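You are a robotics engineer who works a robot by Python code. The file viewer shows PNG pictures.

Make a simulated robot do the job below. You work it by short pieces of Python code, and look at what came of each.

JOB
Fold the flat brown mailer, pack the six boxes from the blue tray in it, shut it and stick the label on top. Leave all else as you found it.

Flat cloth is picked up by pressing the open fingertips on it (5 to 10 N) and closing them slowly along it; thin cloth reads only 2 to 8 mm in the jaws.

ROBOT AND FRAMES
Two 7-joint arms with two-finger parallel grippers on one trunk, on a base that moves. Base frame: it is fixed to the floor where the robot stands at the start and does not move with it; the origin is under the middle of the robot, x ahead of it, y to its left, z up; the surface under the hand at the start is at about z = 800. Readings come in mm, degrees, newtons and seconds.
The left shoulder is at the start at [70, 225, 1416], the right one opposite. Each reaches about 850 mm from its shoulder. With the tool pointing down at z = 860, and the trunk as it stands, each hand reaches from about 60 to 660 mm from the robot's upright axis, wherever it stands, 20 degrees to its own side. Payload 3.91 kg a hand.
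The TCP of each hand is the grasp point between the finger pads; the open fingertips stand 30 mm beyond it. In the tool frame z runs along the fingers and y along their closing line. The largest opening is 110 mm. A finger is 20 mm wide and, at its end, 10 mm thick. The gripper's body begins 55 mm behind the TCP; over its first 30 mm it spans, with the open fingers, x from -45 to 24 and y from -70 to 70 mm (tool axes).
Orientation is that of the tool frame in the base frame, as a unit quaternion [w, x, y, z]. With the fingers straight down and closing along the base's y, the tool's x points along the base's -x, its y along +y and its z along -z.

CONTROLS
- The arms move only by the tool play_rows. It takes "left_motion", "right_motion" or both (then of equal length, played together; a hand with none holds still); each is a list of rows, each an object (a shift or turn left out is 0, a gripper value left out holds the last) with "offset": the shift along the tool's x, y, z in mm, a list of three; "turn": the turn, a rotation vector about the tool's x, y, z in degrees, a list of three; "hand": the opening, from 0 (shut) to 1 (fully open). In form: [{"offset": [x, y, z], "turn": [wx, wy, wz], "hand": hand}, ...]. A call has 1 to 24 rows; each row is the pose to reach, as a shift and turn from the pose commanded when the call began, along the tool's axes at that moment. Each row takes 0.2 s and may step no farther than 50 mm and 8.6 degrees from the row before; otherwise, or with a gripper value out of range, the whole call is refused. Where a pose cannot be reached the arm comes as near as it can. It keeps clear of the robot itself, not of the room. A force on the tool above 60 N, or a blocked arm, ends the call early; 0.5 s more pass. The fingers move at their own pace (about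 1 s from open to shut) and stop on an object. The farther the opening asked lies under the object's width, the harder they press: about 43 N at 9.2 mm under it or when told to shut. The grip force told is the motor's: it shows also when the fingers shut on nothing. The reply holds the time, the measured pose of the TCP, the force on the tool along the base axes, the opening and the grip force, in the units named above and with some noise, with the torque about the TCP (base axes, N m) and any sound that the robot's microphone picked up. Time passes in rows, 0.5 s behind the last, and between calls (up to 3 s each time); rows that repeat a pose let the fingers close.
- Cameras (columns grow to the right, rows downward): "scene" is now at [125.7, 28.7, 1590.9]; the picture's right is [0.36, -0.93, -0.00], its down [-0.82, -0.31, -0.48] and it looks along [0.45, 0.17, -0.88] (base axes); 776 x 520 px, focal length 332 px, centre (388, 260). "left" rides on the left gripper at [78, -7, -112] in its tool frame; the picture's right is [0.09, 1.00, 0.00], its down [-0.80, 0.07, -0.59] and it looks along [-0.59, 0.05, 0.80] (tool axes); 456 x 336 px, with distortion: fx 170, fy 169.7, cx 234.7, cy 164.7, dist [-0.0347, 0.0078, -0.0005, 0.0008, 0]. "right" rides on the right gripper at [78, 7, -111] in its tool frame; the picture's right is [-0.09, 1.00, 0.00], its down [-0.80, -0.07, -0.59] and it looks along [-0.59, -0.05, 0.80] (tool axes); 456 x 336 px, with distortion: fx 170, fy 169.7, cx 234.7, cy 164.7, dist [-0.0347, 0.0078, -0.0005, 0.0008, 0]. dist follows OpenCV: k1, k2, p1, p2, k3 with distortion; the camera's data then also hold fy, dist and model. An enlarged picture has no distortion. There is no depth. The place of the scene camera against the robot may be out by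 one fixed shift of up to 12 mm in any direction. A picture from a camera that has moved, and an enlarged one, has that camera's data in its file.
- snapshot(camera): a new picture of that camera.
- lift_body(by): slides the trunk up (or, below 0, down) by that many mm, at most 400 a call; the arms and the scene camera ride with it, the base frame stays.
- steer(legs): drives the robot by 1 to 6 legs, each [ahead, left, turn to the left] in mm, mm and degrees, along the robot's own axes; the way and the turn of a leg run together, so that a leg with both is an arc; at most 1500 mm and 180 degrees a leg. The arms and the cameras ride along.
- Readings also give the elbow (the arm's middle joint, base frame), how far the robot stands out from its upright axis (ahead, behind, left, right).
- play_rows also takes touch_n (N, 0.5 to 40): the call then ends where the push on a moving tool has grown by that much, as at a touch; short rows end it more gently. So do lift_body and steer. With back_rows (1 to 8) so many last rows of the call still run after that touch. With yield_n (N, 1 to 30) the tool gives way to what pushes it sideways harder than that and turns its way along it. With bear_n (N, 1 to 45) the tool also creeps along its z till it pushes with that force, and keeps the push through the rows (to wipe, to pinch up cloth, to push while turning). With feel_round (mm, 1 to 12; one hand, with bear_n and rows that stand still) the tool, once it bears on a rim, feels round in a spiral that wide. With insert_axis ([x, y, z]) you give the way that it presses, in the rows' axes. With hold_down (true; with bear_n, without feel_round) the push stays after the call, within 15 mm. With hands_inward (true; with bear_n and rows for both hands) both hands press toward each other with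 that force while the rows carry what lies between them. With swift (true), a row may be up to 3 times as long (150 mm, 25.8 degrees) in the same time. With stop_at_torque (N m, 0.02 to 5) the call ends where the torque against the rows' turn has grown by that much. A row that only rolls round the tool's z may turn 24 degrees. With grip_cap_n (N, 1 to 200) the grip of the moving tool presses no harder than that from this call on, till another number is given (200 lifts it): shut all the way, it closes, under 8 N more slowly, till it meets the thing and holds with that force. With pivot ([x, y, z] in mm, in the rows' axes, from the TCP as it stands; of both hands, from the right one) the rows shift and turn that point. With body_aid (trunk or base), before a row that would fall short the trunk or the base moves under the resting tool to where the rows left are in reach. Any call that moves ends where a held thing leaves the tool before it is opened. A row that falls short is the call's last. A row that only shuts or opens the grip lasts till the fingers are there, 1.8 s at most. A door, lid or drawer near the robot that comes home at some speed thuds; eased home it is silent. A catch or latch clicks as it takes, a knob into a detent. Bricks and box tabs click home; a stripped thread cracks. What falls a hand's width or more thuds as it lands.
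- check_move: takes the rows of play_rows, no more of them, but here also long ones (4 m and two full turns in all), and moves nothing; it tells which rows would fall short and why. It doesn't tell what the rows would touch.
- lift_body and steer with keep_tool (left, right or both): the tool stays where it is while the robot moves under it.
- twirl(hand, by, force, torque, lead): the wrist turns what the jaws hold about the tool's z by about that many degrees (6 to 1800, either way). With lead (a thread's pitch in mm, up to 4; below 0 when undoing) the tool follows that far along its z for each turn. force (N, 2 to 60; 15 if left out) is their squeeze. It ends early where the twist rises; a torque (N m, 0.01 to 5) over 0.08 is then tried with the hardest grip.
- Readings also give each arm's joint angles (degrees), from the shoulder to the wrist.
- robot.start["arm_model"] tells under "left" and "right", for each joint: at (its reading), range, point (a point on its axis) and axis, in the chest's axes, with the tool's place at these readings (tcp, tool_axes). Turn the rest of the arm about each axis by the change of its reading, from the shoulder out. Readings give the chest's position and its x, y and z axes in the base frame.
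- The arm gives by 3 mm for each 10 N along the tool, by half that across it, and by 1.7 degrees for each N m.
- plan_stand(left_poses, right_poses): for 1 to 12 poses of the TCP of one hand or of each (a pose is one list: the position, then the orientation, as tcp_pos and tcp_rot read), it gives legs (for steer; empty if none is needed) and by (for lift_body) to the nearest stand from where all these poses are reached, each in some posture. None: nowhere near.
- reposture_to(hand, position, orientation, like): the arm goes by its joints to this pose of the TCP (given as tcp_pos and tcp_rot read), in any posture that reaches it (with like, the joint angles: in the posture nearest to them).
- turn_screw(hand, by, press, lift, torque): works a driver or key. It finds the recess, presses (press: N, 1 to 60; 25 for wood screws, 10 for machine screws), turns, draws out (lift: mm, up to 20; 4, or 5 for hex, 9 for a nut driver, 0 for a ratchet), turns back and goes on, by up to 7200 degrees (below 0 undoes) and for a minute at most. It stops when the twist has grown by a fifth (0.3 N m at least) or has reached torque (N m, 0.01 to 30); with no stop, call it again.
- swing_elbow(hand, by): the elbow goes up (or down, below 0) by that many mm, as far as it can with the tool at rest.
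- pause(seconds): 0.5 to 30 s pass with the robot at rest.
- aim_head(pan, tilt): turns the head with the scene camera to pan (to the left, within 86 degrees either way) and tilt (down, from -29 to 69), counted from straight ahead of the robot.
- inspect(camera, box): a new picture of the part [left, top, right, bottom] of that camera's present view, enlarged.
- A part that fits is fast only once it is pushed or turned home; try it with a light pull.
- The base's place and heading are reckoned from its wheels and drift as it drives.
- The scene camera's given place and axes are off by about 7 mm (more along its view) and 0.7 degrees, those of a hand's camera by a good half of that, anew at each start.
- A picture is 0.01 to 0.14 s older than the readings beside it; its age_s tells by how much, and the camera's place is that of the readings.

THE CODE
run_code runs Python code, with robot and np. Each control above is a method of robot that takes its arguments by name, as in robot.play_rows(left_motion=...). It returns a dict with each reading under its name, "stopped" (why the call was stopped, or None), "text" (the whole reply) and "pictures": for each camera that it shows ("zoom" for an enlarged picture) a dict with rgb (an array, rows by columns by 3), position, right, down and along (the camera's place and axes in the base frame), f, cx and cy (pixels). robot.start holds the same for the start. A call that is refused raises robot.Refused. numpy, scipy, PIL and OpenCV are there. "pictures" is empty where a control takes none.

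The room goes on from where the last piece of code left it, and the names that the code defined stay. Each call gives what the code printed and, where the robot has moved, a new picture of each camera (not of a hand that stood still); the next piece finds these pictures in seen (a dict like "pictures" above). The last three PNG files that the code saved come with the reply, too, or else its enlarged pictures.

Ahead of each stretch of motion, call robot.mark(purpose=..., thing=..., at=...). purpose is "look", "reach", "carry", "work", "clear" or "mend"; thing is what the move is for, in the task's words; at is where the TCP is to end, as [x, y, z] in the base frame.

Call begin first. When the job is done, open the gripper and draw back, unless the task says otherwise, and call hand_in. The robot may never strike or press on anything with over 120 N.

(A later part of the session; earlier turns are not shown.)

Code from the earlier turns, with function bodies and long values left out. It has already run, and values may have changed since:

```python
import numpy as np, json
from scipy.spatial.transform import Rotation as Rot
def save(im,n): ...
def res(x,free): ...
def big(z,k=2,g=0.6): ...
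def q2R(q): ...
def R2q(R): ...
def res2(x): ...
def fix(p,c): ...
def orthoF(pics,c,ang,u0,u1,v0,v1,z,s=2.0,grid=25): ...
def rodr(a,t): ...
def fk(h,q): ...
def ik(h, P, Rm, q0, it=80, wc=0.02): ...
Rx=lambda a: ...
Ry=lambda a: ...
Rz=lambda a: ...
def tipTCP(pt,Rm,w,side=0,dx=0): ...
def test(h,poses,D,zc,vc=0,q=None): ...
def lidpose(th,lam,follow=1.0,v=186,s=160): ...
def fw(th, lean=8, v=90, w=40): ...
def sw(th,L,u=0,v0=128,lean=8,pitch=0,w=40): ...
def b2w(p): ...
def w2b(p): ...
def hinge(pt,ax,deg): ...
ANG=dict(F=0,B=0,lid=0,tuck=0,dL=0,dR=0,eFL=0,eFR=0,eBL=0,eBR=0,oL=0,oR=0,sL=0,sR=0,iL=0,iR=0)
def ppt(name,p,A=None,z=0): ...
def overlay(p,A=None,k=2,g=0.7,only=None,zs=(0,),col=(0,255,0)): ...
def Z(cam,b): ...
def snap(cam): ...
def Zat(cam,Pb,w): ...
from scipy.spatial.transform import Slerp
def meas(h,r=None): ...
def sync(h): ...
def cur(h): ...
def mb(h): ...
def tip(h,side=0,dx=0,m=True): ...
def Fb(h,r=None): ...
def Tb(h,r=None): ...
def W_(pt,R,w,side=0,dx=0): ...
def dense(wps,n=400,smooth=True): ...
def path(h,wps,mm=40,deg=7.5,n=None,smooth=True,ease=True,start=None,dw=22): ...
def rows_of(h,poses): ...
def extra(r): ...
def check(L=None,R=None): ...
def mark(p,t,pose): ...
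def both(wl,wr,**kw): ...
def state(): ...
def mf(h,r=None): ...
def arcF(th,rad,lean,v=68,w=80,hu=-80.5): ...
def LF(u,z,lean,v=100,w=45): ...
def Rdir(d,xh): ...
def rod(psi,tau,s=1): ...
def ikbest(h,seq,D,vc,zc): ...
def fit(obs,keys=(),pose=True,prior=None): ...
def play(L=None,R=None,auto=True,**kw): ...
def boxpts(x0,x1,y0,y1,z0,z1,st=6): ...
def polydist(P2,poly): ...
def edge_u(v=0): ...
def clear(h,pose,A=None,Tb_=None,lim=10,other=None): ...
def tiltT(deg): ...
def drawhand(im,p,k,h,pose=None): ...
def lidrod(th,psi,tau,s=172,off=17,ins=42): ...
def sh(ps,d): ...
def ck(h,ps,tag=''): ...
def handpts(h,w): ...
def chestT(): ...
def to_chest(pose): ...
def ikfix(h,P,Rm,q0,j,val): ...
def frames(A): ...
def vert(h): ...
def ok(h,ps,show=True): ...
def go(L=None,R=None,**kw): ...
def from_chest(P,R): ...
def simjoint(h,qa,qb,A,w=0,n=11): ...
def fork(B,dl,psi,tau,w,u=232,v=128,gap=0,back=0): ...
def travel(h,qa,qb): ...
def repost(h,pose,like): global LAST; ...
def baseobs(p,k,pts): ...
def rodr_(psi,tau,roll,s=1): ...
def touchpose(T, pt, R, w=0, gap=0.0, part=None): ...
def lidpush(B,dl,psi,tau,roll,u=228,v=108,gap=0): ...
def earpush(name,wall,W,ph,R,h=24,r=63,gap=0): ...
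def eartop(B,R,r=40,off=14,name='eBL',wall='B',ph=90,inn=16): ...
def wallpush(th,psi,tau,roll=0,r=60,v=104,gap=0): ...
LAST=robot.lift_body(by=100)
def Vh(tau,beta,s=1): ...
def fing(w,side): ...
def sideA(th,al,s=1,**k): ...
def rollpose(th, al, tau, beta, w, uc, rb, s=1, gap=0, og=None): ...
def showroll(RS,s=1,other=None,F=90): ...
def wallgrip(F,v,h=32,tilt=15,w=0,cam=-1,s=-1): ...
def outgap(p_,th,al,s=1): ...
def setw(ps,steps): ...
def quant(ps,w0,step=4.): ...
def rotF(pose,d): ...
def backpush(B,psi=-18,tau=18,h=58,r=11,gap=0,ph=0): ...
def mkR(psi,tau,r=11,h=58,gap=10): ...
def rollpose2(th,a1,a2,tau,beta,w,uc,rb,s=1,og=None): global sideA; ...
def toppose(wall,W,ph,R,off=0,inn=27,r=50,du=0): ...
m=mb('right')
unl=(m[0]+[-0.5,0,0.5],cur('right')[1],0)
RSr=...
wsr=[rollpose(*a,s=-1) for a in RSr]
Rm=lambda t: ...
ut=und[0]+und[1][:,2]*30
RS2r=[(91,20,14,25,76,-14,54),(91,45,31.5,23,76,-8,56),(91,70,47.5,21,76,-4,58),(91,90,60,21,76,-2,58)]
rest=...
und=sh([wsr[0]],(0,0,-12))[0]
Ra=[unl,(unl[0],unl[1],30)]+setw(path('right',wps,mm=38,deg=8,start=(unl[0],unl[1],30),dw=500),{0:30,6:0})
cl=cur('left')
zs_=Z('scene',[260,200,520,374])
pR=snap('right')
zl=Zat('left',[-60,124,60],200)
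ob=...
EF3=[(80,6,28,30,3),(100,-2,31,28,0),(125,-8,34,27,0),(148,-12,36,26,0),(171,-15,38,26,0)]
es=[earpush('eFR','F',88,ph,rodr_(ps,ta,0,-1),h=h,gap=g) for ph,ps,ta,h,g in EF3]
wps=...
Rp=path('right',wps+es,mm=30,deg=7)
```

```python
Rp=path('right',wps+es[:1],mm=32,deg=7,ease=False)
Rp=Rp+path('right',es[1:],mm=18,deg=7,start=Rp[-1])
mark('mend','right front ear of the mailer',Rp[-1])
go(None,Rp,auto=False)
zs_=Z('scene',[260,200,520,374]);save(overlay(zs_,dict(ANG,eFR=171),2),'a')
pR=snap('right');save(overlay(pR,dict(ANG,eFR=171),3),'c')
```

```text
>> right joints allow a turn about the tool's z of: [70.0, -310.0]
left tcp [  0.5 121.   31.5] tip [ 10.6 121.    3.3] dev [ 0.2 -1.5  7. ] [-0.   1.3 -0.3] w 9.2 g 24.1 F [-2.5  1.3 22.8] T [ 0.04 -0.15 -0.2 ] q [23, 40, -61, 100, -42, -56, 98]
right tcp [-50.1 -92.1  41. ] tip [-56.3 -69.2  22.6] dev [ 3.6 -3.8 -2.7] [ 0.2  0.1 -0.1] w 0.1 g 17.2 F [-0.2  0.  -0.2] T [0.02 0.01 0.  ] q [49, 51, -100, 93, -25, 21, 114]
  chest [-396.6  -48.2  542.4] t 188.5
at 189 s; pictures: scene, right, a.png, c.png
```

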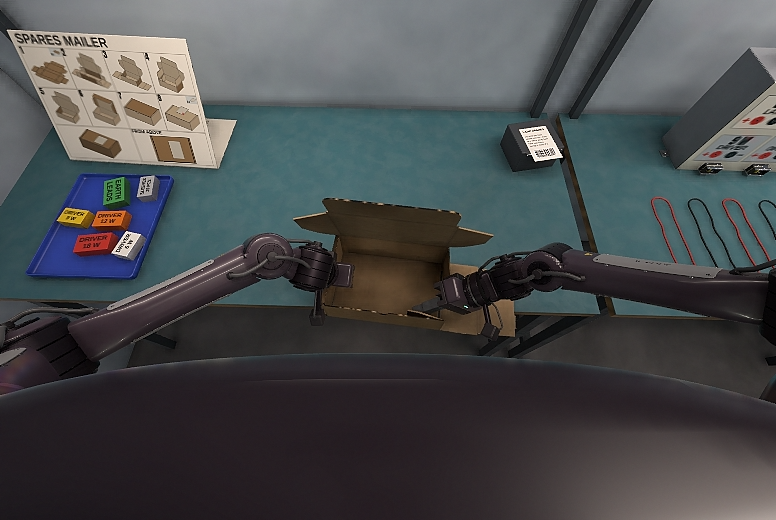

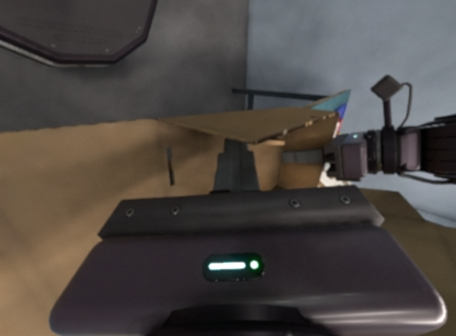

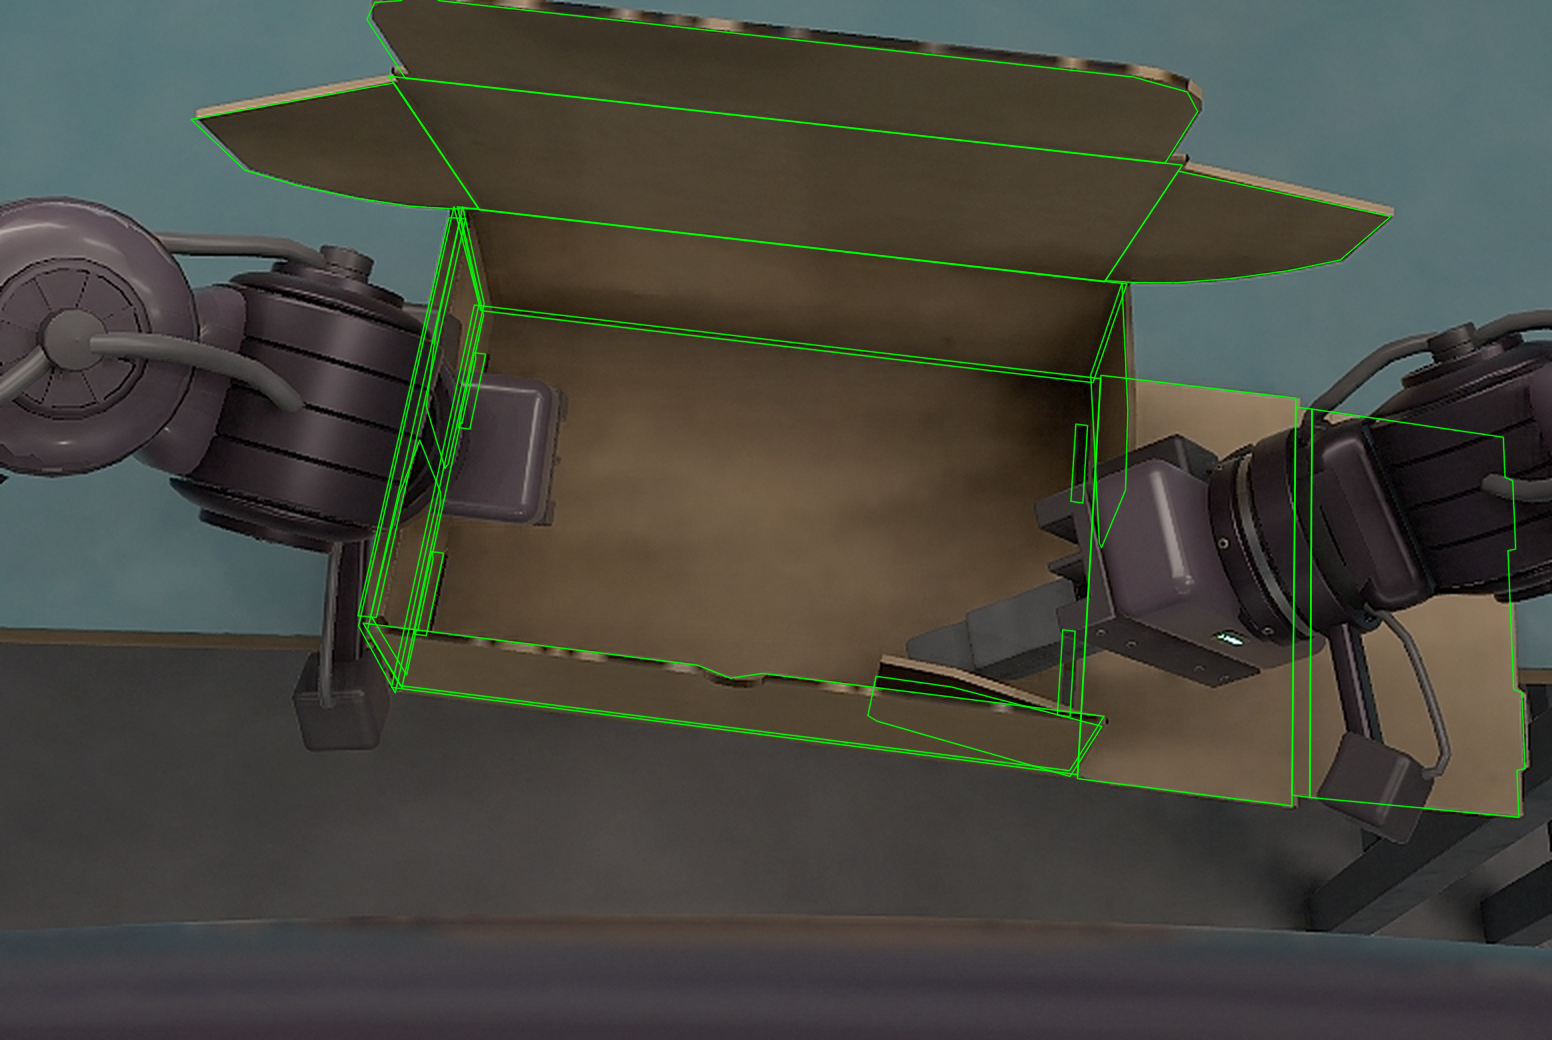

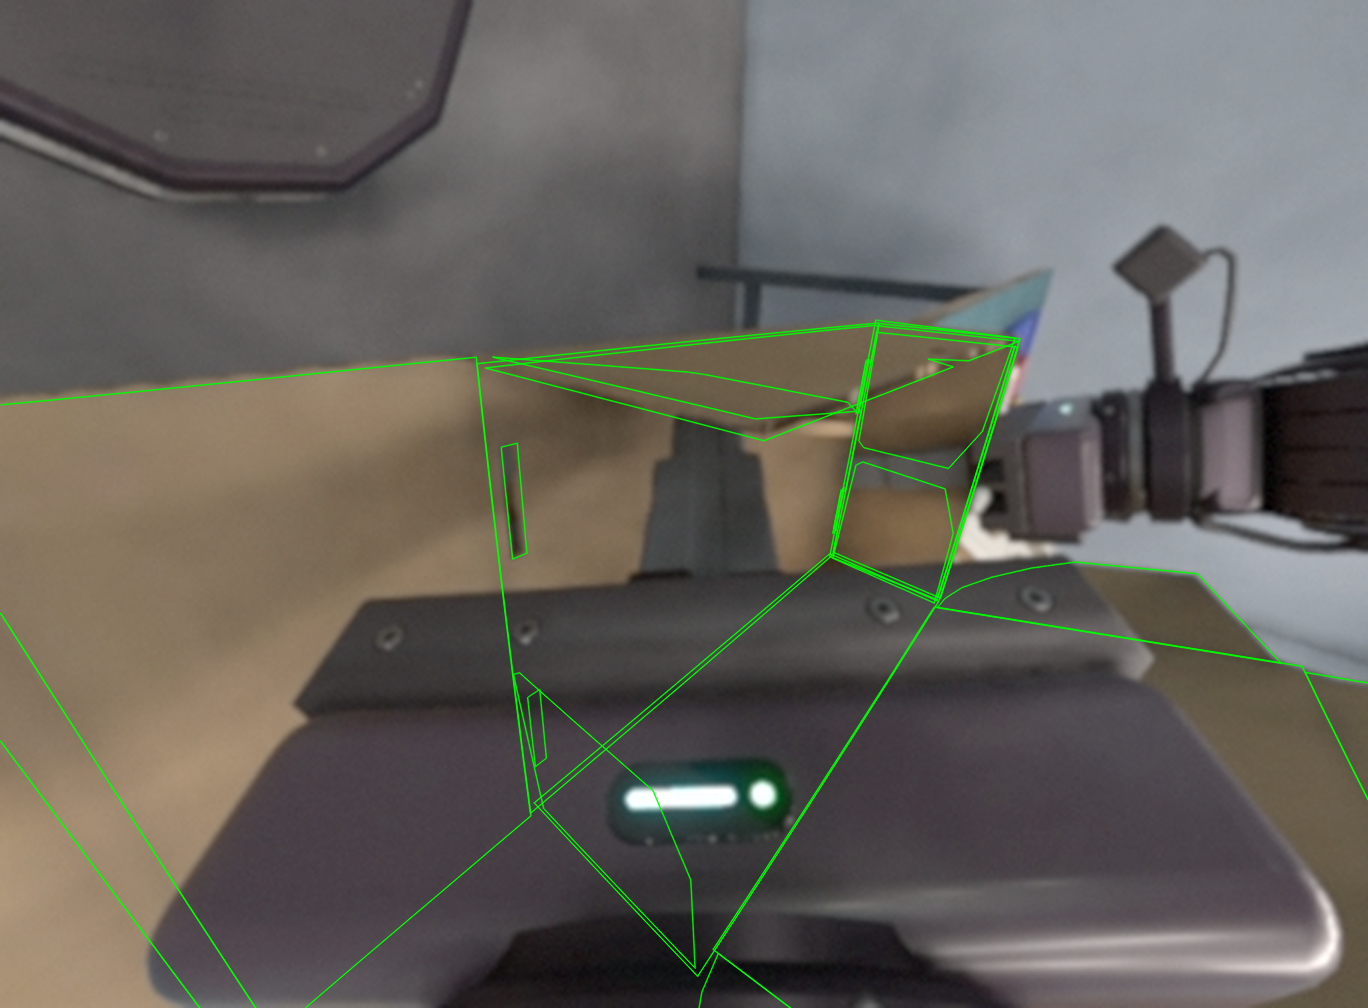

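```python
sync('right')
back=[earpush('eFR','F',88,ph,rodr_(ps,ta,0,-1),h=h,gap=g) for ph,ps,ta,h,g in[(145,-11,36,26,0),(118,-6,33,27,0),(95,0,30,28,1)]]
und=sh([wsr[0]],(0,0,-11))[0]
wps2=[W_((-24,-160,34),rodr_(9,27,0,-1),0),W_((-74,-220,42),rodr_(22,21,0,-1),0),W_((-114,-262,14),Vh(11,38,-1),0),W_((-102,-268,-24),Vh(6,44,-1),0),und]
Rp=[sh([es[-1]],(-0.5,0,0))[0]]*2
mark('mend','right front ear of the mailer',Rp[-1])
Rq=path('right',back+wps2,mm=30,deg=7,start=Rp[-1])
go(None,Rp,auto=False)
mark('reach','right side flap of the mailer',Rq[-1])
go(None,Rq,auto=False);sync('right')
zs_=Z('scene',[260,200,520,374]);save(overlay(zs_,dict(ANG,eFR=88),2),'a')
pR=snap('right');save(overlay(pR,dict(ANG,eFR=88),3),'c')
```

```text
>> right joints allow a turn about the tool's z of: [70.0, -310.0]
left tcp [  0.4 120.8  31.5] tip [ 10.5 120.9   3.2] dev [ 0.2 -1.7  7. ] [-0.1  1.4 -0.3] w 9.2 g 23.5 F [-1.   1.3 22.6] T [ 0.03  0.25 -0.31] q [23, 40, -61, 100, -42, -56, 98]
right tcp [-56.3 -88.4  43. ] tip [-62.4 -65.6  24.5] dev [-2.1 -0.  -0.7] [-0.1 -0.3  0. ] w 0.1 g 17.2 F [ 1.  -1.1 -0.7] T [ 0.04  0.01 -0.01] q [48, 51, -100, 94, -25, 20, 114]
  chest [-396.5  -48.3  542.4] t 189.2
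  >> right joints allow a turn about the tool's z of: [130.0, -340.0]
left tcp [  0.3 120.9  31.4] tip [ 10.4 121.    3.1] dev [ 0.1 -1.6  6.9] [ 0.   1.4 -0.2] w 9.2 g 24.4 F [-2.5  1.7 23.8] T [ 0.08 -0.22 -0.17] q [23, 39, -61, 100, -43, -56, 98]
right tcp [ -80.  -279.1  -22.4] tip [ -58.9 -257.8  -24.1] dev [-0.7  0.4  0.3] [-0.  -0.4  0.4] w 0.1 g 17.0 F [ 0.5 -0.8  0.2] T [-0.02 -0.01  0.  ] q [-10, 38, -65, 52, 62, 53, 150]
  chest [-399.4  -50.   542.2] t 192.6
at 193 s; pictures: scene, right, a.png, c.png
```

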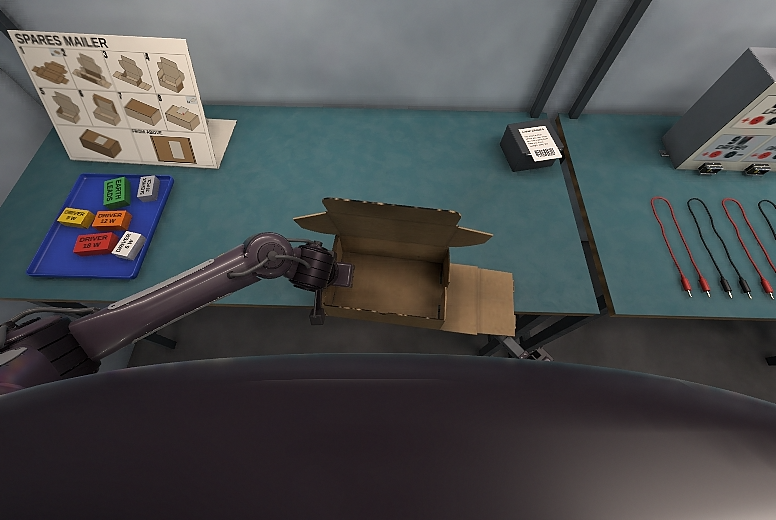

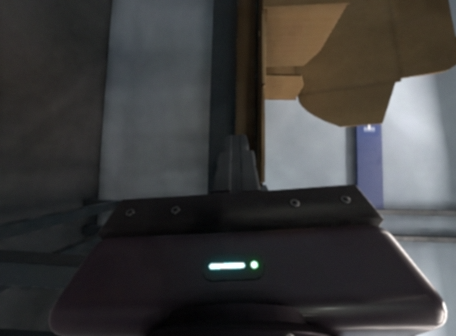

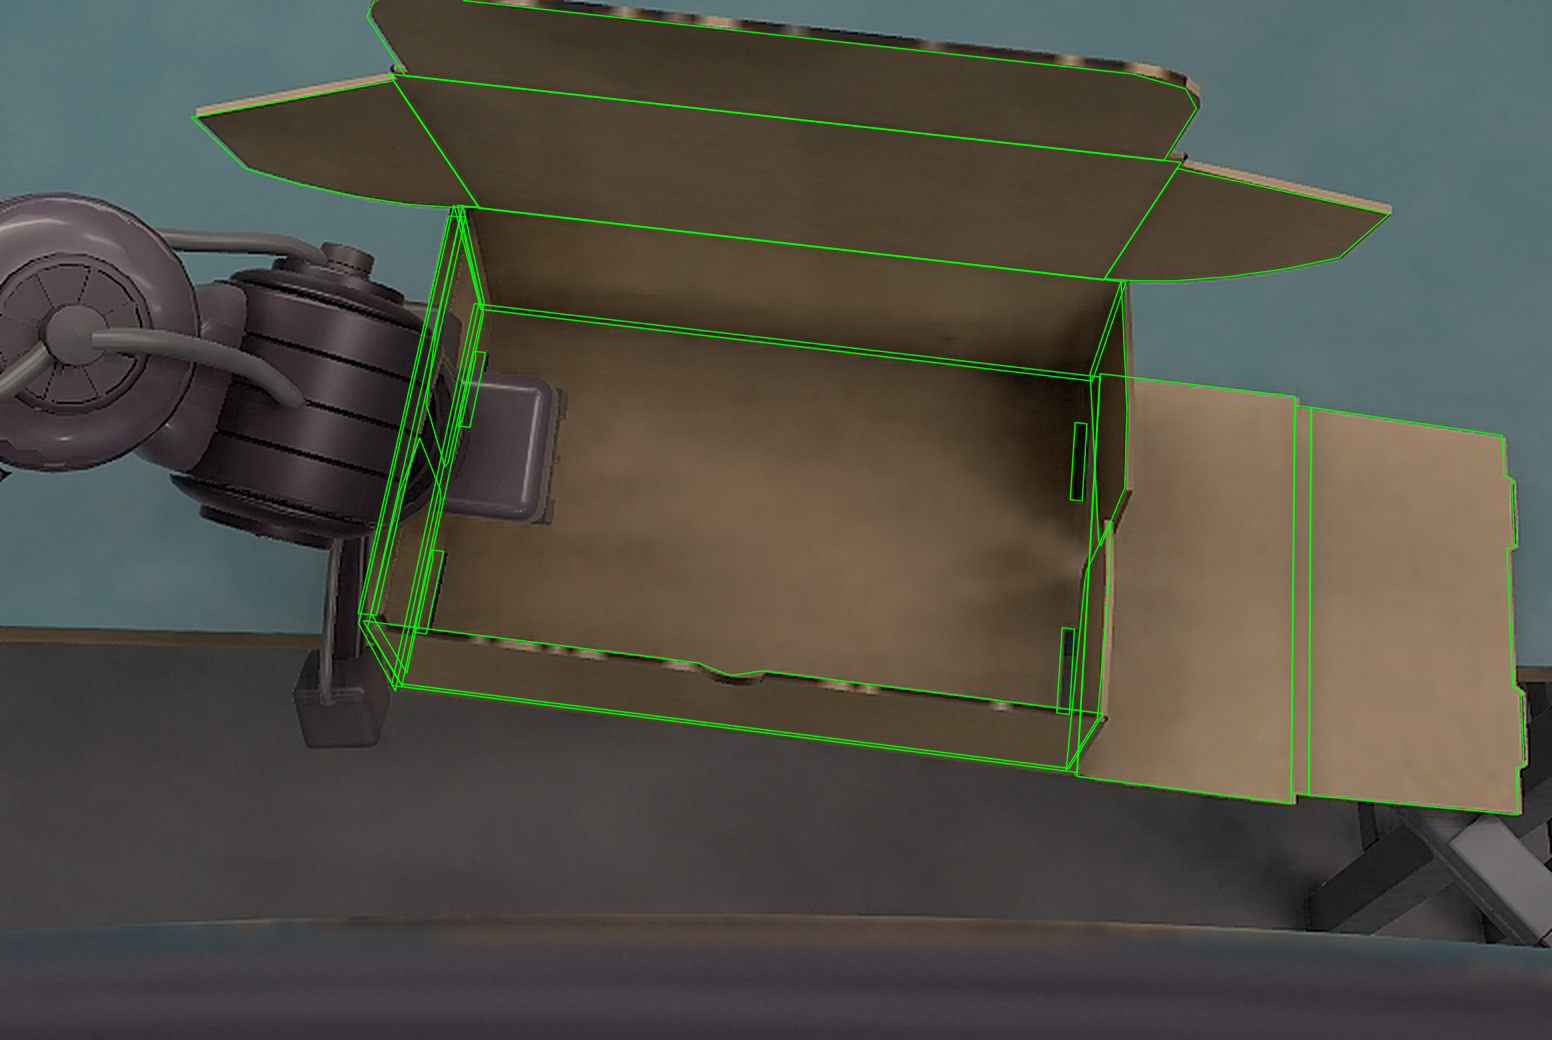

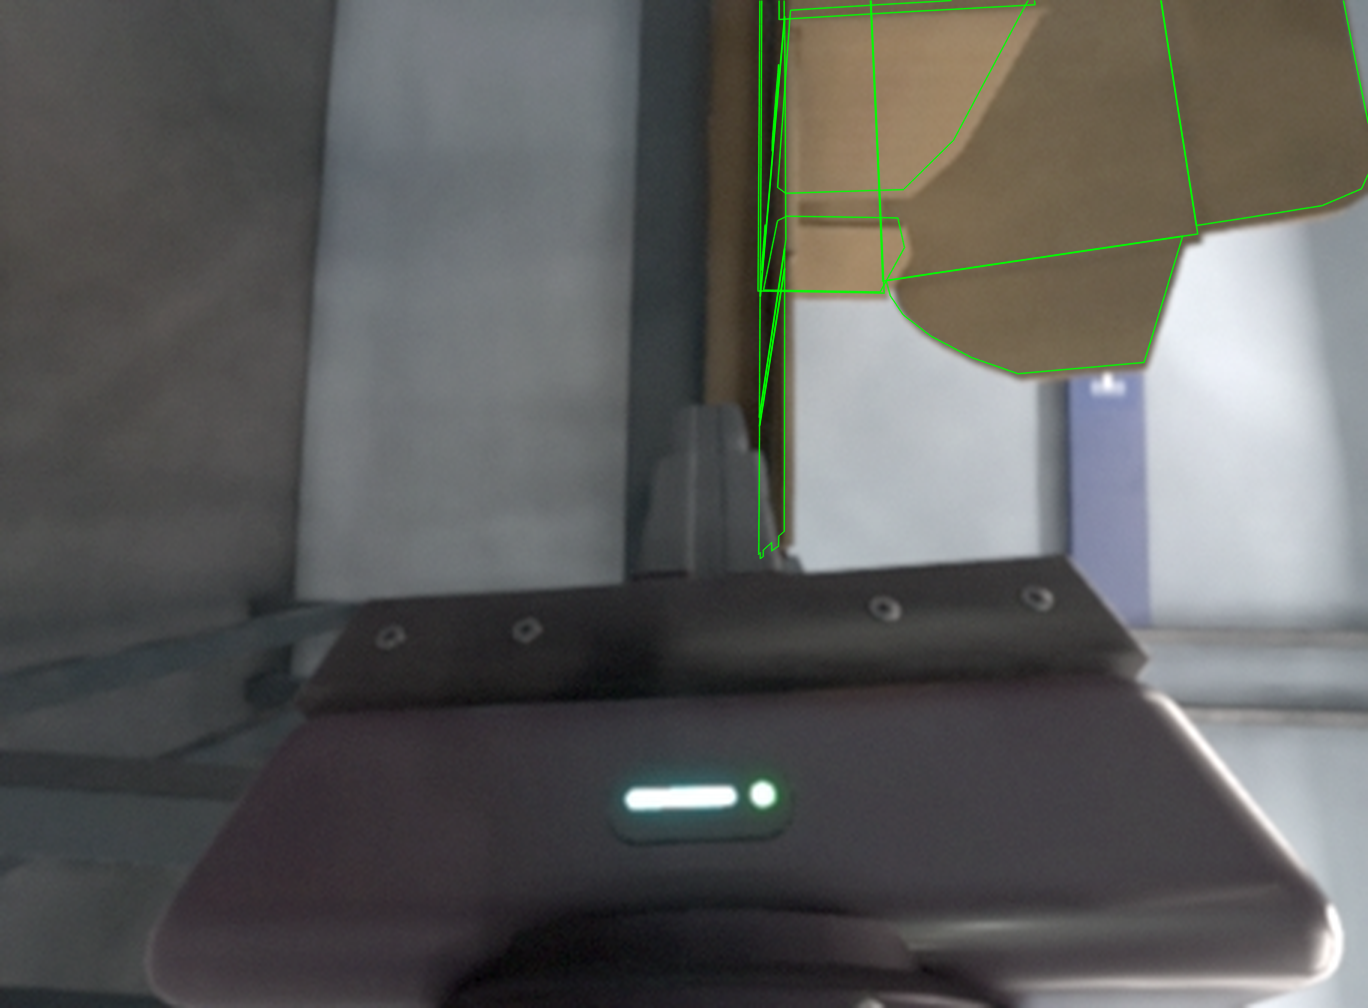

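```python
ANG.update(eFR=89,B=87.5,lid=18.3)
def lidin(dl,psi,tau,r=102,v=-78,gap=0,s=-1):
    T=frames(dict(ANG,lid=dl))['lid'];R=rodr_(psi,tau,0,s);n=T[:3,2];c=T[:3,:3]@np.array([160+r,v,0.])+T[:3,3]
    cs=np.array([[x,y,0] for x in(-10,10) for y in(-10,10)],float);d=-((cs@R.T)@n).min()
    return W_(c+n*(d+gap),R,0)
LB=[(18,52,10),(0,52,16),(-20,52,25),(-40,52,34),(-57,52,42)]
ls=[lidin(*a) for a in LB]
for a,p_ in zip(LB,ls):print(a,(p_[0]+p_[1][:,2]*30).round(),clear('right',p_,dict(ANG,lid=a[0]),lim=15,other=cur('left')))
wps=[W_((-104,-268,-20),Vh(6,45,-1),0),W_((-112,-255,40),rodr_(47,8,0,-1),0),W_((-55,-175,150),rodr_(50,9,0,-1),0),lidin(18,52,10,gap=14)]
Ra=path('right',wps,mm=44,deg=7,ease=False)
for p_ in Ra:print((p_[0]+p_[1][:,2]*30).round(0),[x for x in clear('right',p_,ANG,lim=15).split() if 'table' not in x])
Rb=path('right',ls,mm=22,deg=7,start=Ra[-1]);print(len(Ra),len(Rb),ok('right',Ra+Rb))
```

```text
(18, 52, 10) [ 47. -78. 172.] f+/lid:-0 f-/lid:4 hands:150
(0, 52, 16) [ 80. -78. 179.] f+/lid:0 f-/lid:2 hands:149
(-20, 52, 25) [117. -78. 174.] f+/lid:0 f-/lid:0 hands:149
(-40, 52, 34) [148. -78. 158.] f+/lid:2 f-/lid:-0 hands:153
(-57, 52, 42) [169. -78. 136.] f+/lid:4 f-/lid:-0 hands:158
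[ -97. -267.  -22.] []
[-110. -263.    9.] []
[-112. -253.   47.] []
[-103. -236.   82.] []
[ -88. -217.  113.] []
[ -70. -193.  138.] []
[ -47. -165.  154.] []
[ -21. -136.  162.] []
[   6. -107.  167.] []
[ 33. -78. 168.] ['f+/lid:13']
10 8 True
at 193 s; pictures: scene
```

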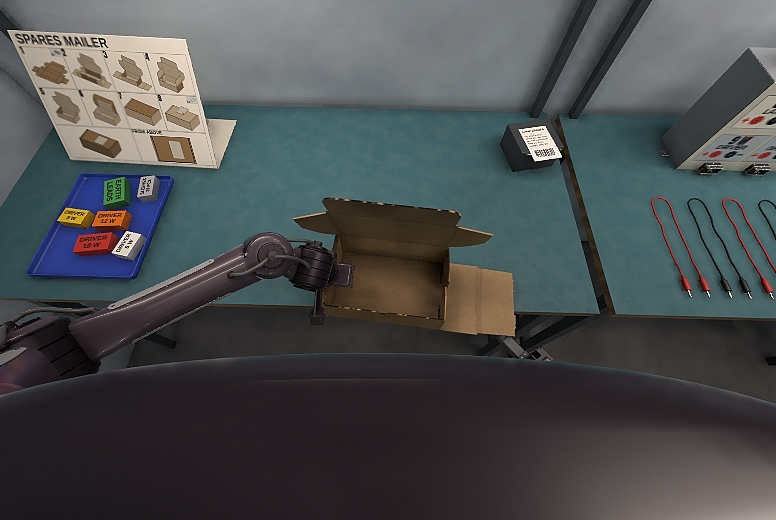

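```python
mark('work','lid of the mailer',Rb[-1])
Rc=path('right',[lidin(-35,52,32),lidin(-10,52,20),lidin(8,52,13)],mm=26,deg=7,start=Rb[-1])
go(None,Ra+Rb+Rc,auto=False);sync('right')
zs_=Z('scene',[250,130,530,320]);save(overlay(zs_,dict(ANG,lid=0),2),'a')
pR=snap('right');save(overlay(pR,dict(ANG,lid=0),3),'c')
```

```text
>> right joints allow a turn about the tool's z of: [50.0, -310.0]
left tcp [  0.3 120.9  31.3] tip [ 10.3 121.    3. ] dev [ 0.1 -1.6  6.8] [ 0.   1.5 -0.2] w 9.2 g 24.3 F [-2.3  1.6 22.2] T [ 0.06 -0.13 -0.08] q [23, 39, -61, 100, -43, -56, 98]
right tcp [ 42.2 -95.3 184.3] tip [ 65.2 -77.3 177.4] dev [0.3 0.7 0.1] [-0.2  0.2 -0. ] w 0.1 g 17.4 F [ 0.3 -0.4 -0.8] T [-0.   -0.02 -0.02] q [7, 57, -68, 117, 33, -9, 125]
  chest [-396.6  -49.1  542.8] t 197.8
at 198 s; pictures: scene, right, a.png, c.png
```

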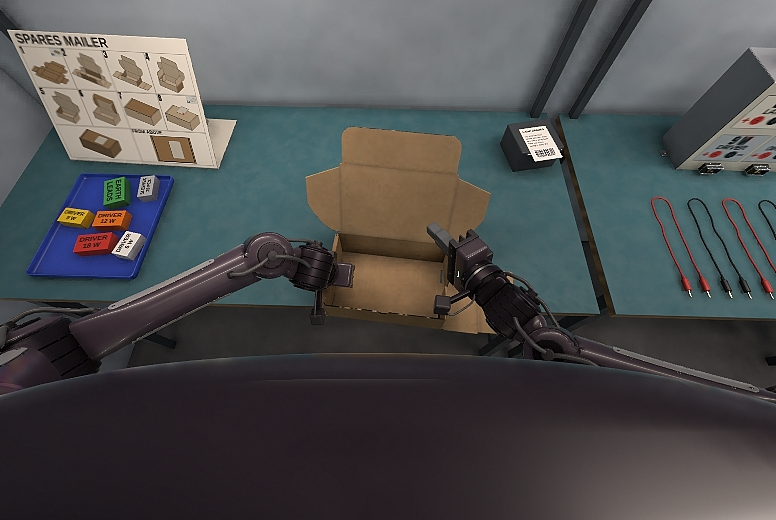

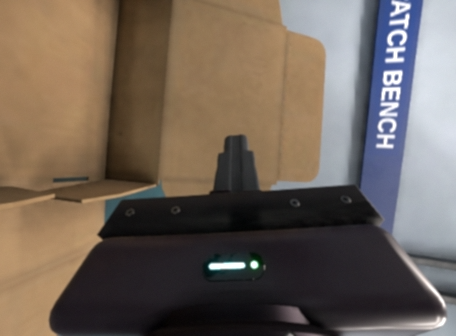

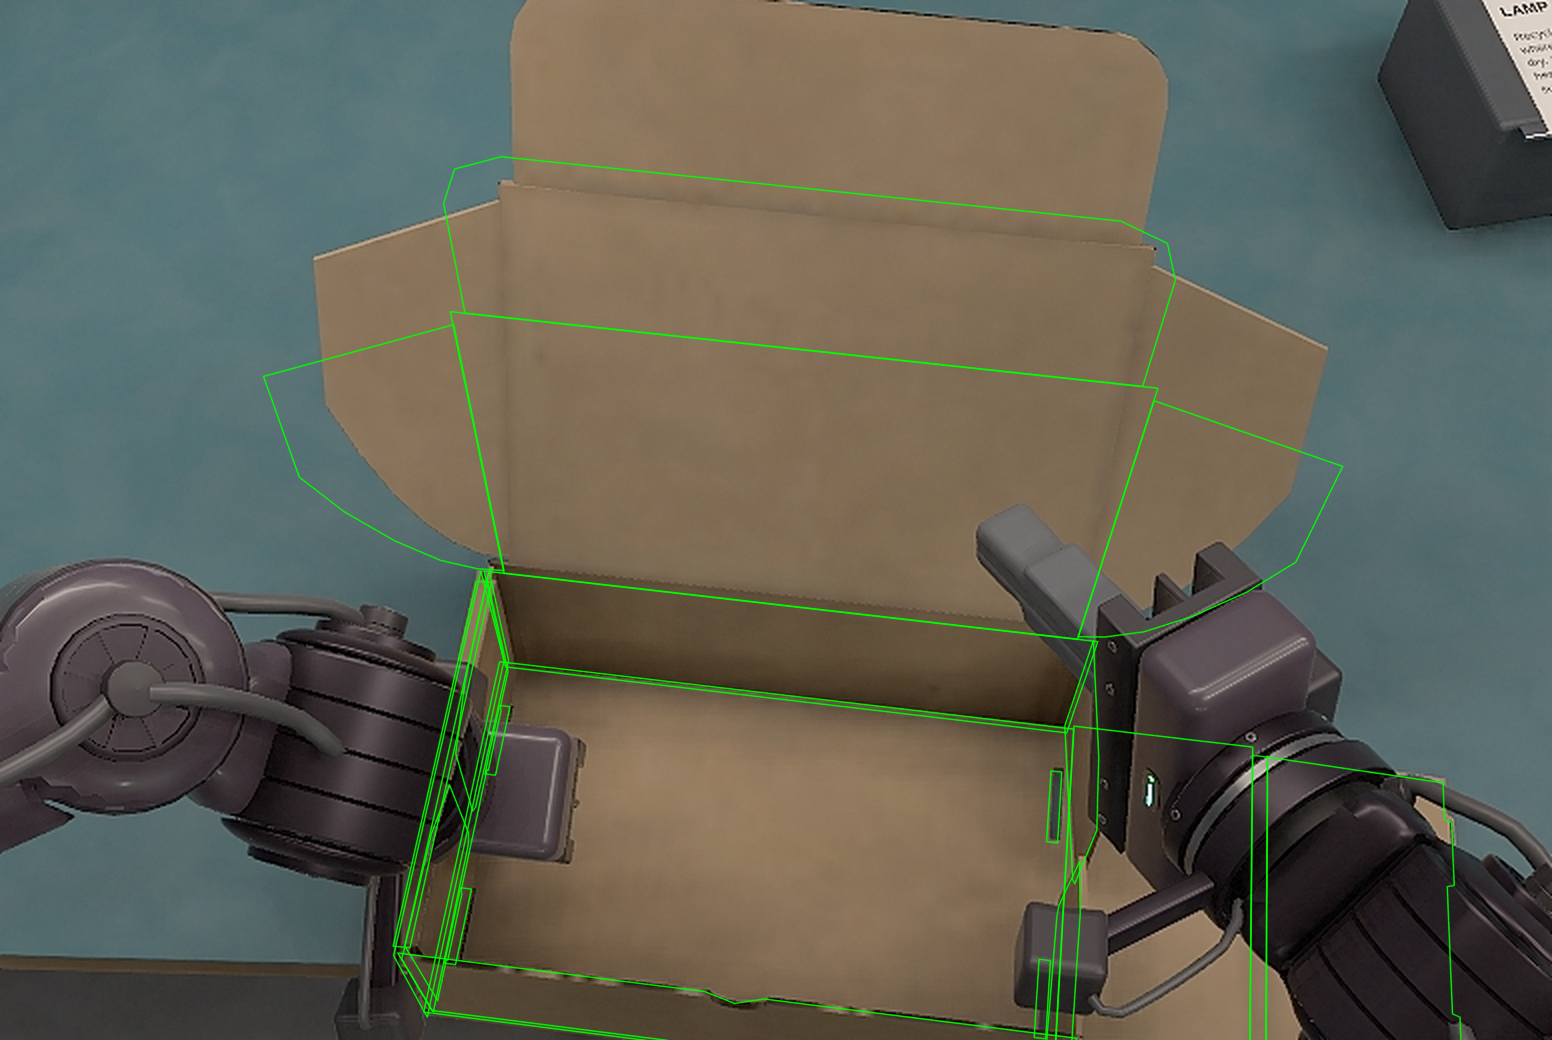

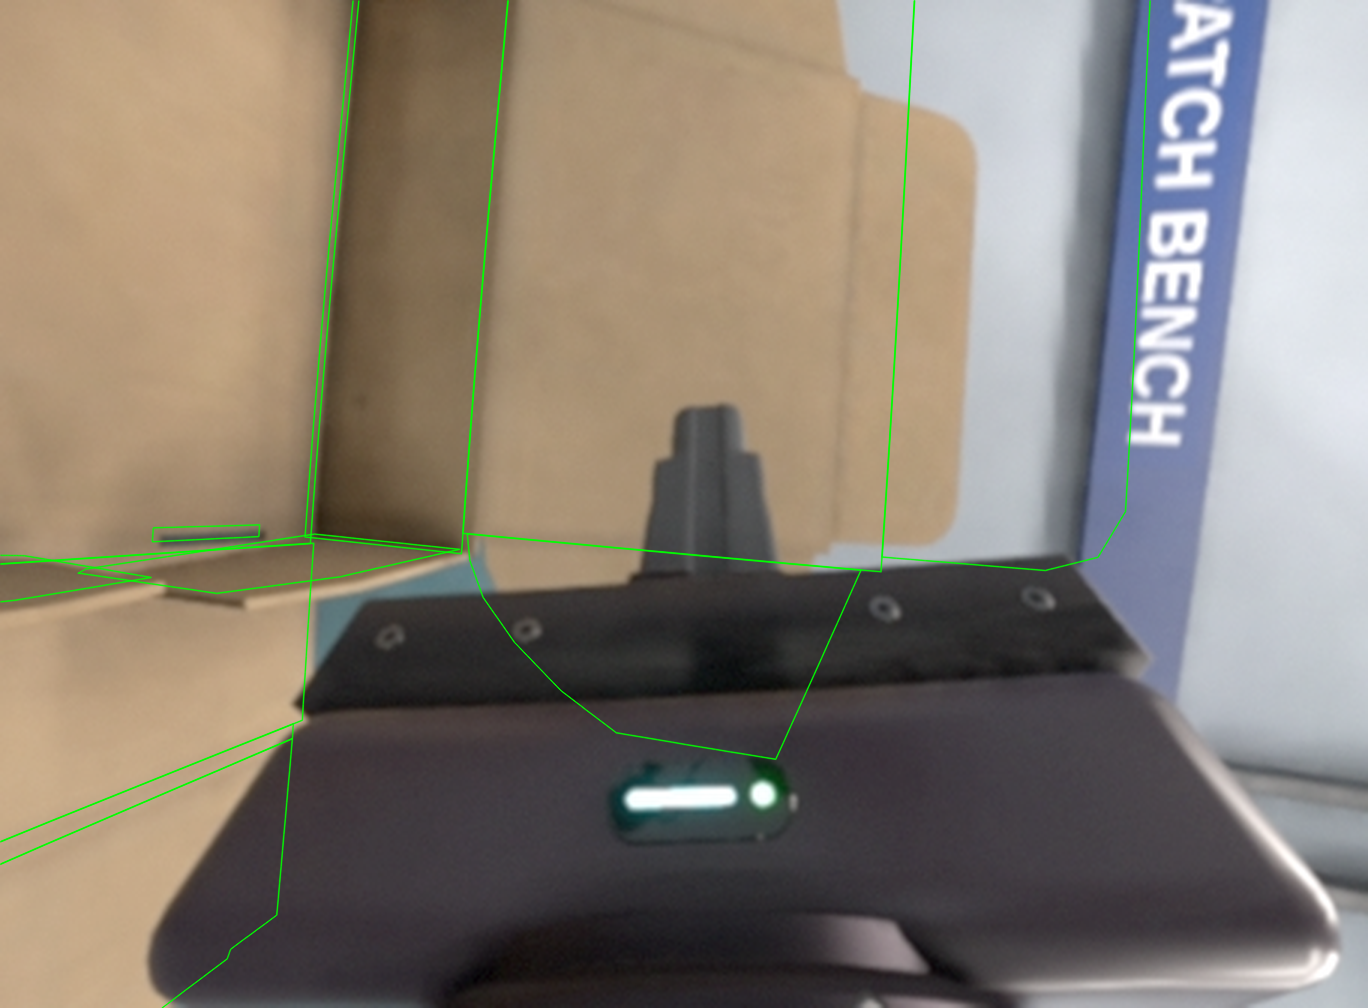

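```python
ANG['lid']=-25
ob=baseobs(zs_,2,[((500,183),'lid',(319.5,117.5,0)),((1156,247),'lid',(319.5,-117.5,0)),((315,258),'dL',(289,186.3,0)),((1327,348),'dR',(289,-186.3,0)),((506,563),'lid',(160,117.5,0)),((800,594),'lid',(160,0,0))])
ob=ob[:-1]
fit(ob,('lid','B','dL','dR'),pose=False)
und=sh([wsr[0]],(0,0,-11))[0]
wps=[W_((-40,-180,130),rodr_(49,9,0,-1),0),W_((-112,-255,36),rodr_(47,7,0,-1),0),W_((-104,-268,-23),Vh(5,45,-1),0),und]
Ra=path('right',wps,mm=44,deg=7)
print([[x for x in clear('right',p_,ANG,lim=8).split() if 'table' not in x] for p_ in Ra])
mark('reach','right side flap of the mailer',Ra[-1])
go(None,Ra,auto=False);sync('right')
Rp=quant(path('right',wsr,mm=16,deg=5,dw=14),0)
mark('work','right side wall of the mailer',Rp[-1])
go(None,Rp,auto=False)
ANG.update(oR=85,sR=6,iR=3,eBR=88)
zs_=Z('scene',[260,200,520,374]);save(overlay(zs_,ANG,2),'a')
pR=snap('right');save(overlay(pR,ANG,3),'c')
```

```text
shift [0. 0. 0.] {'lid': np.float64(-23.4), 'B': np.float64(84.2), 'dL': np.float64(12.9), 'dR': np.float64(-1.4)} res [0.2, -0.9, -0.9, 0.6, -1.0, -0.2, -0.0, 0.0, -0.0, 0.1]
[[], [], [], [], [], [], [], [], [], ['f+/iR:8'], ['f+/iR:5']]
  >> right joints allow a turn about the tool's z of: [130.0, -340.0]
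left tcp [  0.6 121.8  32.2] tip [ 10.6 121.8   3.9] dev [ 0.3 -0.7  7.7] [ 0.   1.5 -0.2] w 9.2 g 24.4 F [-3.9  3.5 30. ] T [0.04 1.49 0.1 ] q [23, 39, -61, 100, -43, -56, 98]
right tcp [ -78.7 -278.8  -24.9] tip [ -57.4 -257.7  -26.6] dev [ 0.5  0.7 -2.2] [ 0.4  0.1 -0.2] w 0.1 g 17.5 F [ 0.3 -0.1 -0.3] T [ 0.02  0.02 -0.01] q [-11, 38, -64, 51, 61, 54, 151]
  chest [-398.9  -50.   542.7] t 200.4
  >> right joints allow a turn about the tool's z of: [50.0, -320.0]
left tcp [  0.7 121.8  32.2] tip [ 10.7 122.    3.9] dev [ 0.4 -0.7  7.7] [0.1 1.6 0.1] w 9.2 g 24.6 F [-3.7  2.4 23.6] T [ 0.1  -0.21 -0.02] q [23, 39, -61, 100, -43, -56, 99]
right tcp [ -24.8 -171.3   97.6] tip [ -11.5 -144.7   93.8] dev [-0.6  1.4  0.5] [-0.2 -0.3 -0.3] w 75.5 g 0.4 F [ 0.2 -0.8  0.1] T [ 0.03 -0.02  0.  ] q [10, 64, -79, 96, 29, 35, 129]
  chest [-398.4  -50.2  542.9] t 204.4
at 204 s; pictures: scene, right, a.png, c.png
```

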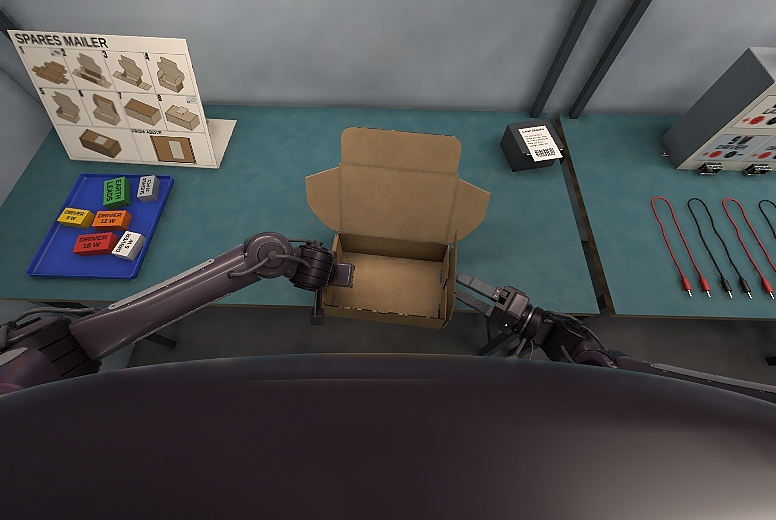

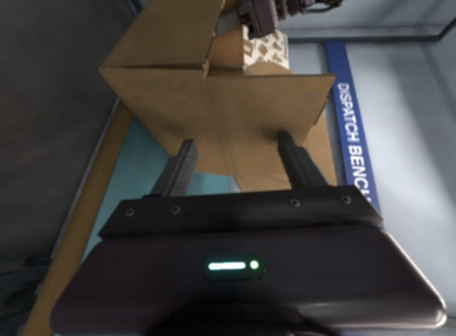

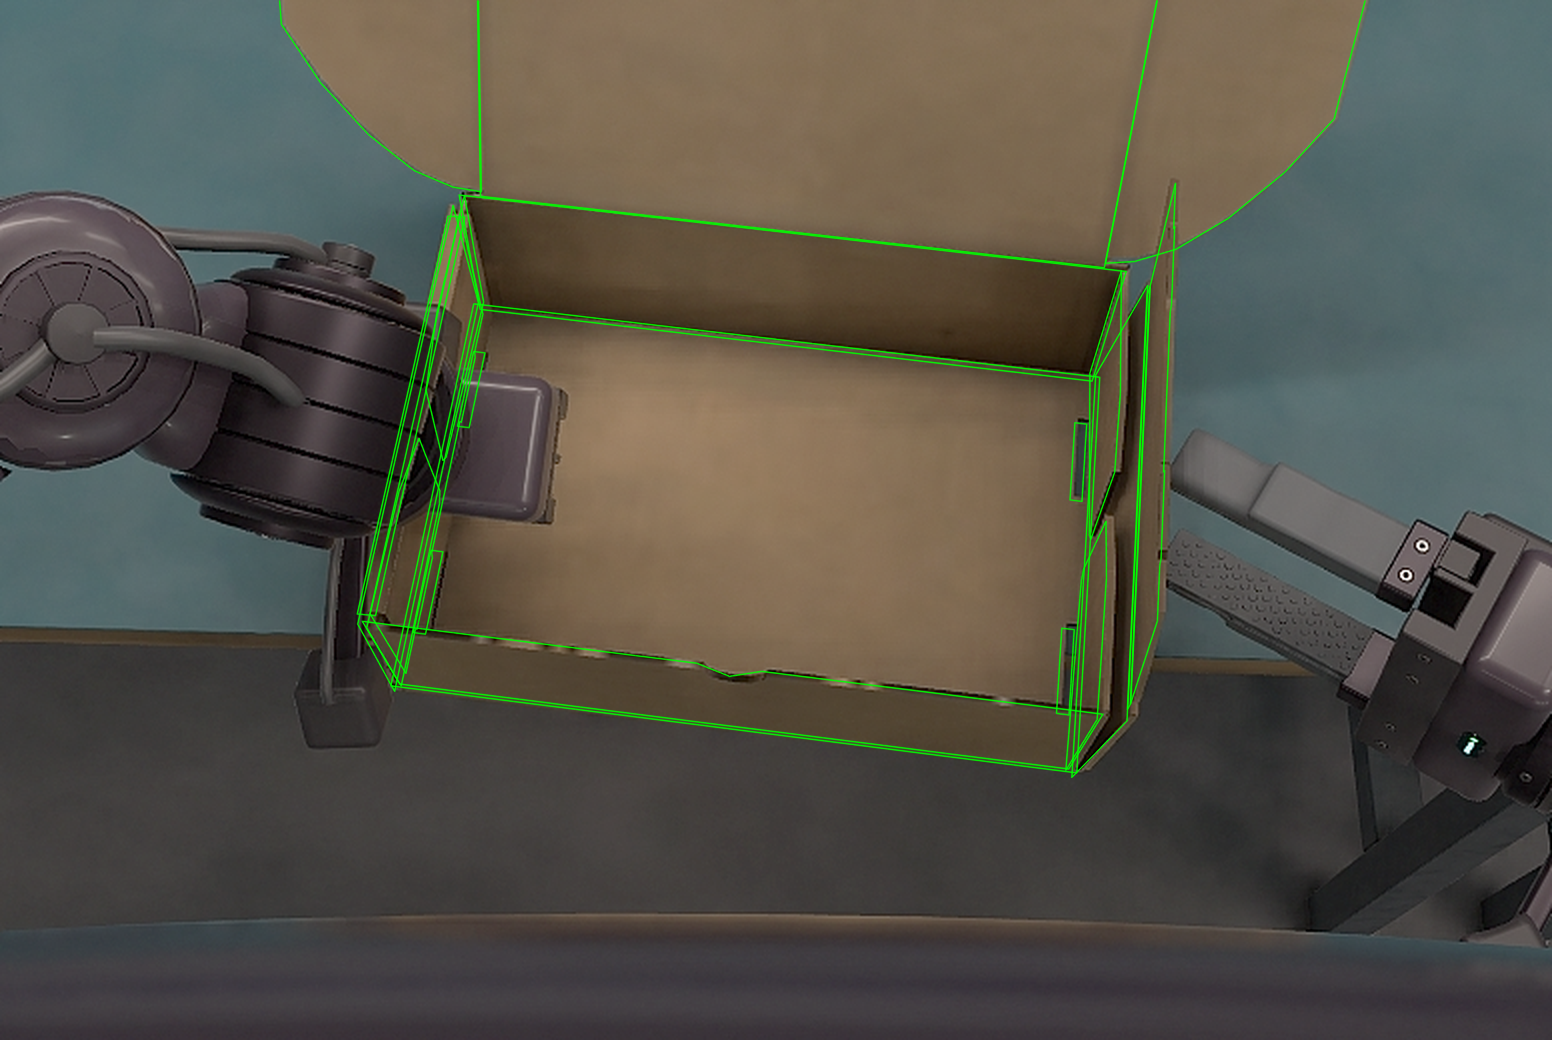

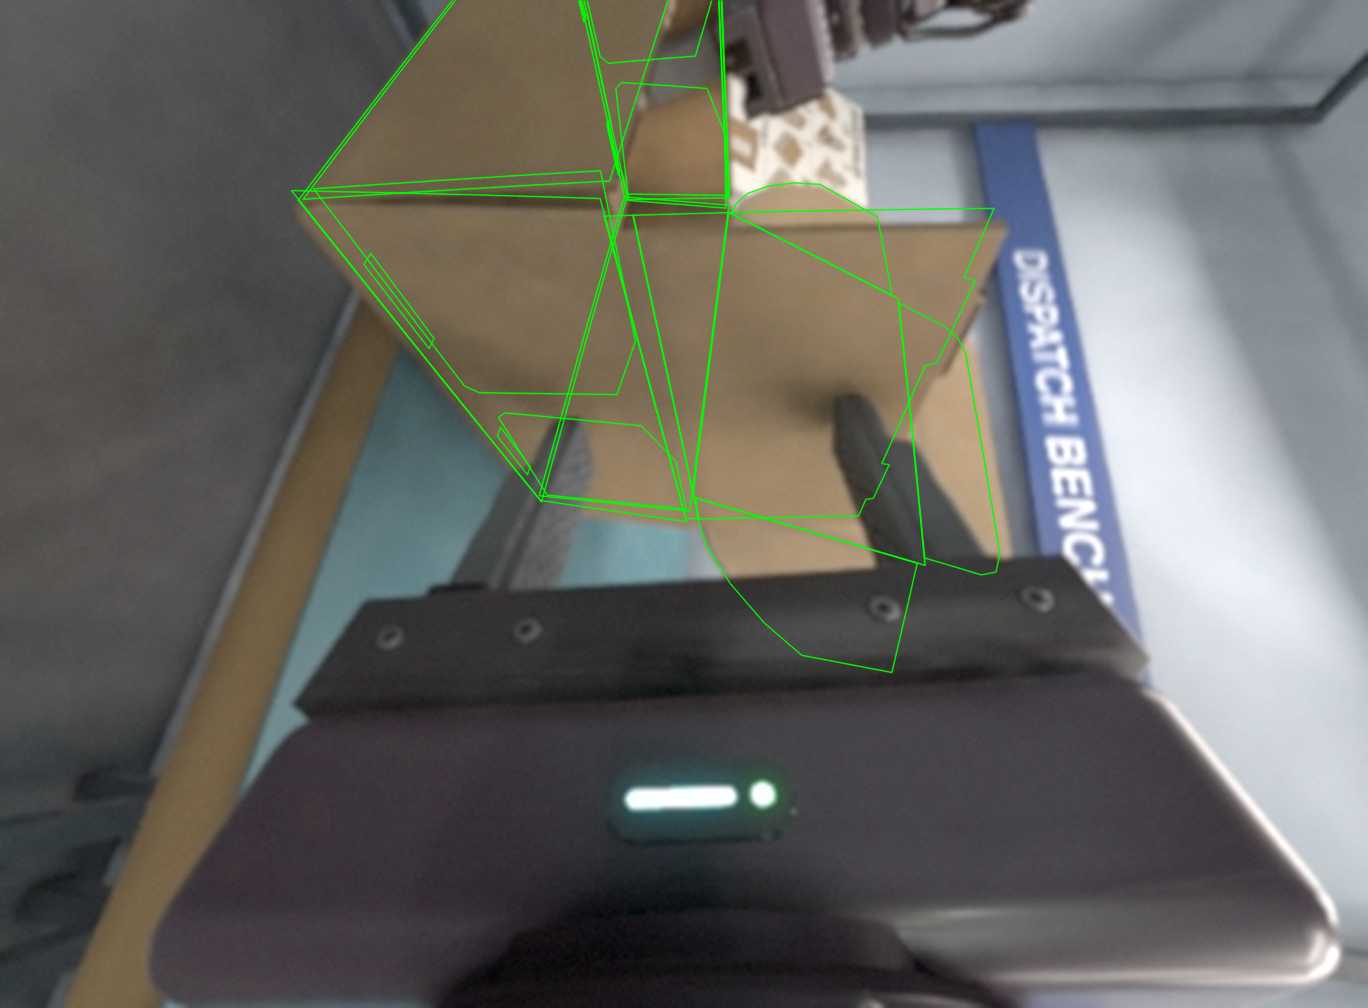

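```python
sync('right')
ws=[rollpose(*a,s=-1) for a in RS2r]
Ra=path('right',ws,mm=12,deg=5,ease=False)
ws3=[rollpose2(*a,s=-1,og=0.3) for a in[(90,66,46,74,21,70,-2,57),(90,68,66,85,21,56,0,57),(90,70,78,90,21,40,2,57)]]
Rb=quant(path('right',ws3,mm=10,deg=4,dw=4.2,start=Ra[-1],ease=False),76,3.4)
print(len(Ra),len(Rb),[round(p_[2]) for p_ in Rb],(Rb[-1][0]+Rb[-1][1][:,2]*30).round(1))
mark('work','right inner wall of the mailer',Rb[-1])
go(None,Ra,auto=False)
go(None,Rb+[Rb[-1]]*2,auto=False,grip_cap_n=30)
ANG.update(oR=90,sR=70,iR=78,eBR=90,eFR=90)
zs_=Z('scene',[260,200,520,374]);save(overlay(zs_,ANG,2),'a')
zr=Zat('right',[-70,-120,66],170);save(big(zr,2,.6),'c')
```

```text
12 9 [73, 69, 66, 62, 58, 53, 49, 45, 41] [   2.  -109.8   32.7]
  >> right joints allow a turn about the tool's z of: [60.0, -310.0]
left tcp [ -0.7 122.2  32.4] tip [  9.3 122.4   4.1] dev [-0.9 -0.3  7.9] [-0.   1.6  0.7] w 9.2 g 24.2 F [-3.   5.1 26.4] T [0.11 0.26 0.23] q [23, 39, -61, 100, -43, -56, 99]
right tcp [  -2.5 -114.    91.5] tip [   8.2 -100.1   67.1] dev [ 0.9 -0.8  1.2] [-0.5 -0.   0.3] w 75.9 g 0.7 F [-1.  -4.6  3.9] T [-0.13  0.08  0.02] q [33, 60, -80, 117, -19, -31, 120]
  chest [-398.6  -50.1  543.1] t 207.4
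  >> right joints allow a turn about the tool's z of: [200.0, -360.0]
left tcp [ -0.6 122.1  32.4] tip [  9.4 122.3   4.1] dev [-0.9 -0.4  7.9] [0.  1.5 0.4] w 9.3 g 25.1 F [-3.9  5.6 29.4] T [0.11 1.96 0.27] q [23, 39, -61, 100, -43, -56, 99]
right tcp [  -5.1 -112.2   65.5] tip [   5.8 -112.2   37.5] dev [ 3.7 -2.4  4.8] [-0.1 -0.2  0.4] w 41.4 g 4.7 F [ 3.8 -7.   6.8] T [-0.1  -0.1   0.07] q [36, 39, -76, 108, -59, -62, 139]
  chest [-397.1  -50.2  543.5] t 209.8
at 210 s; pictures: scene, right, a.png, c.png
```

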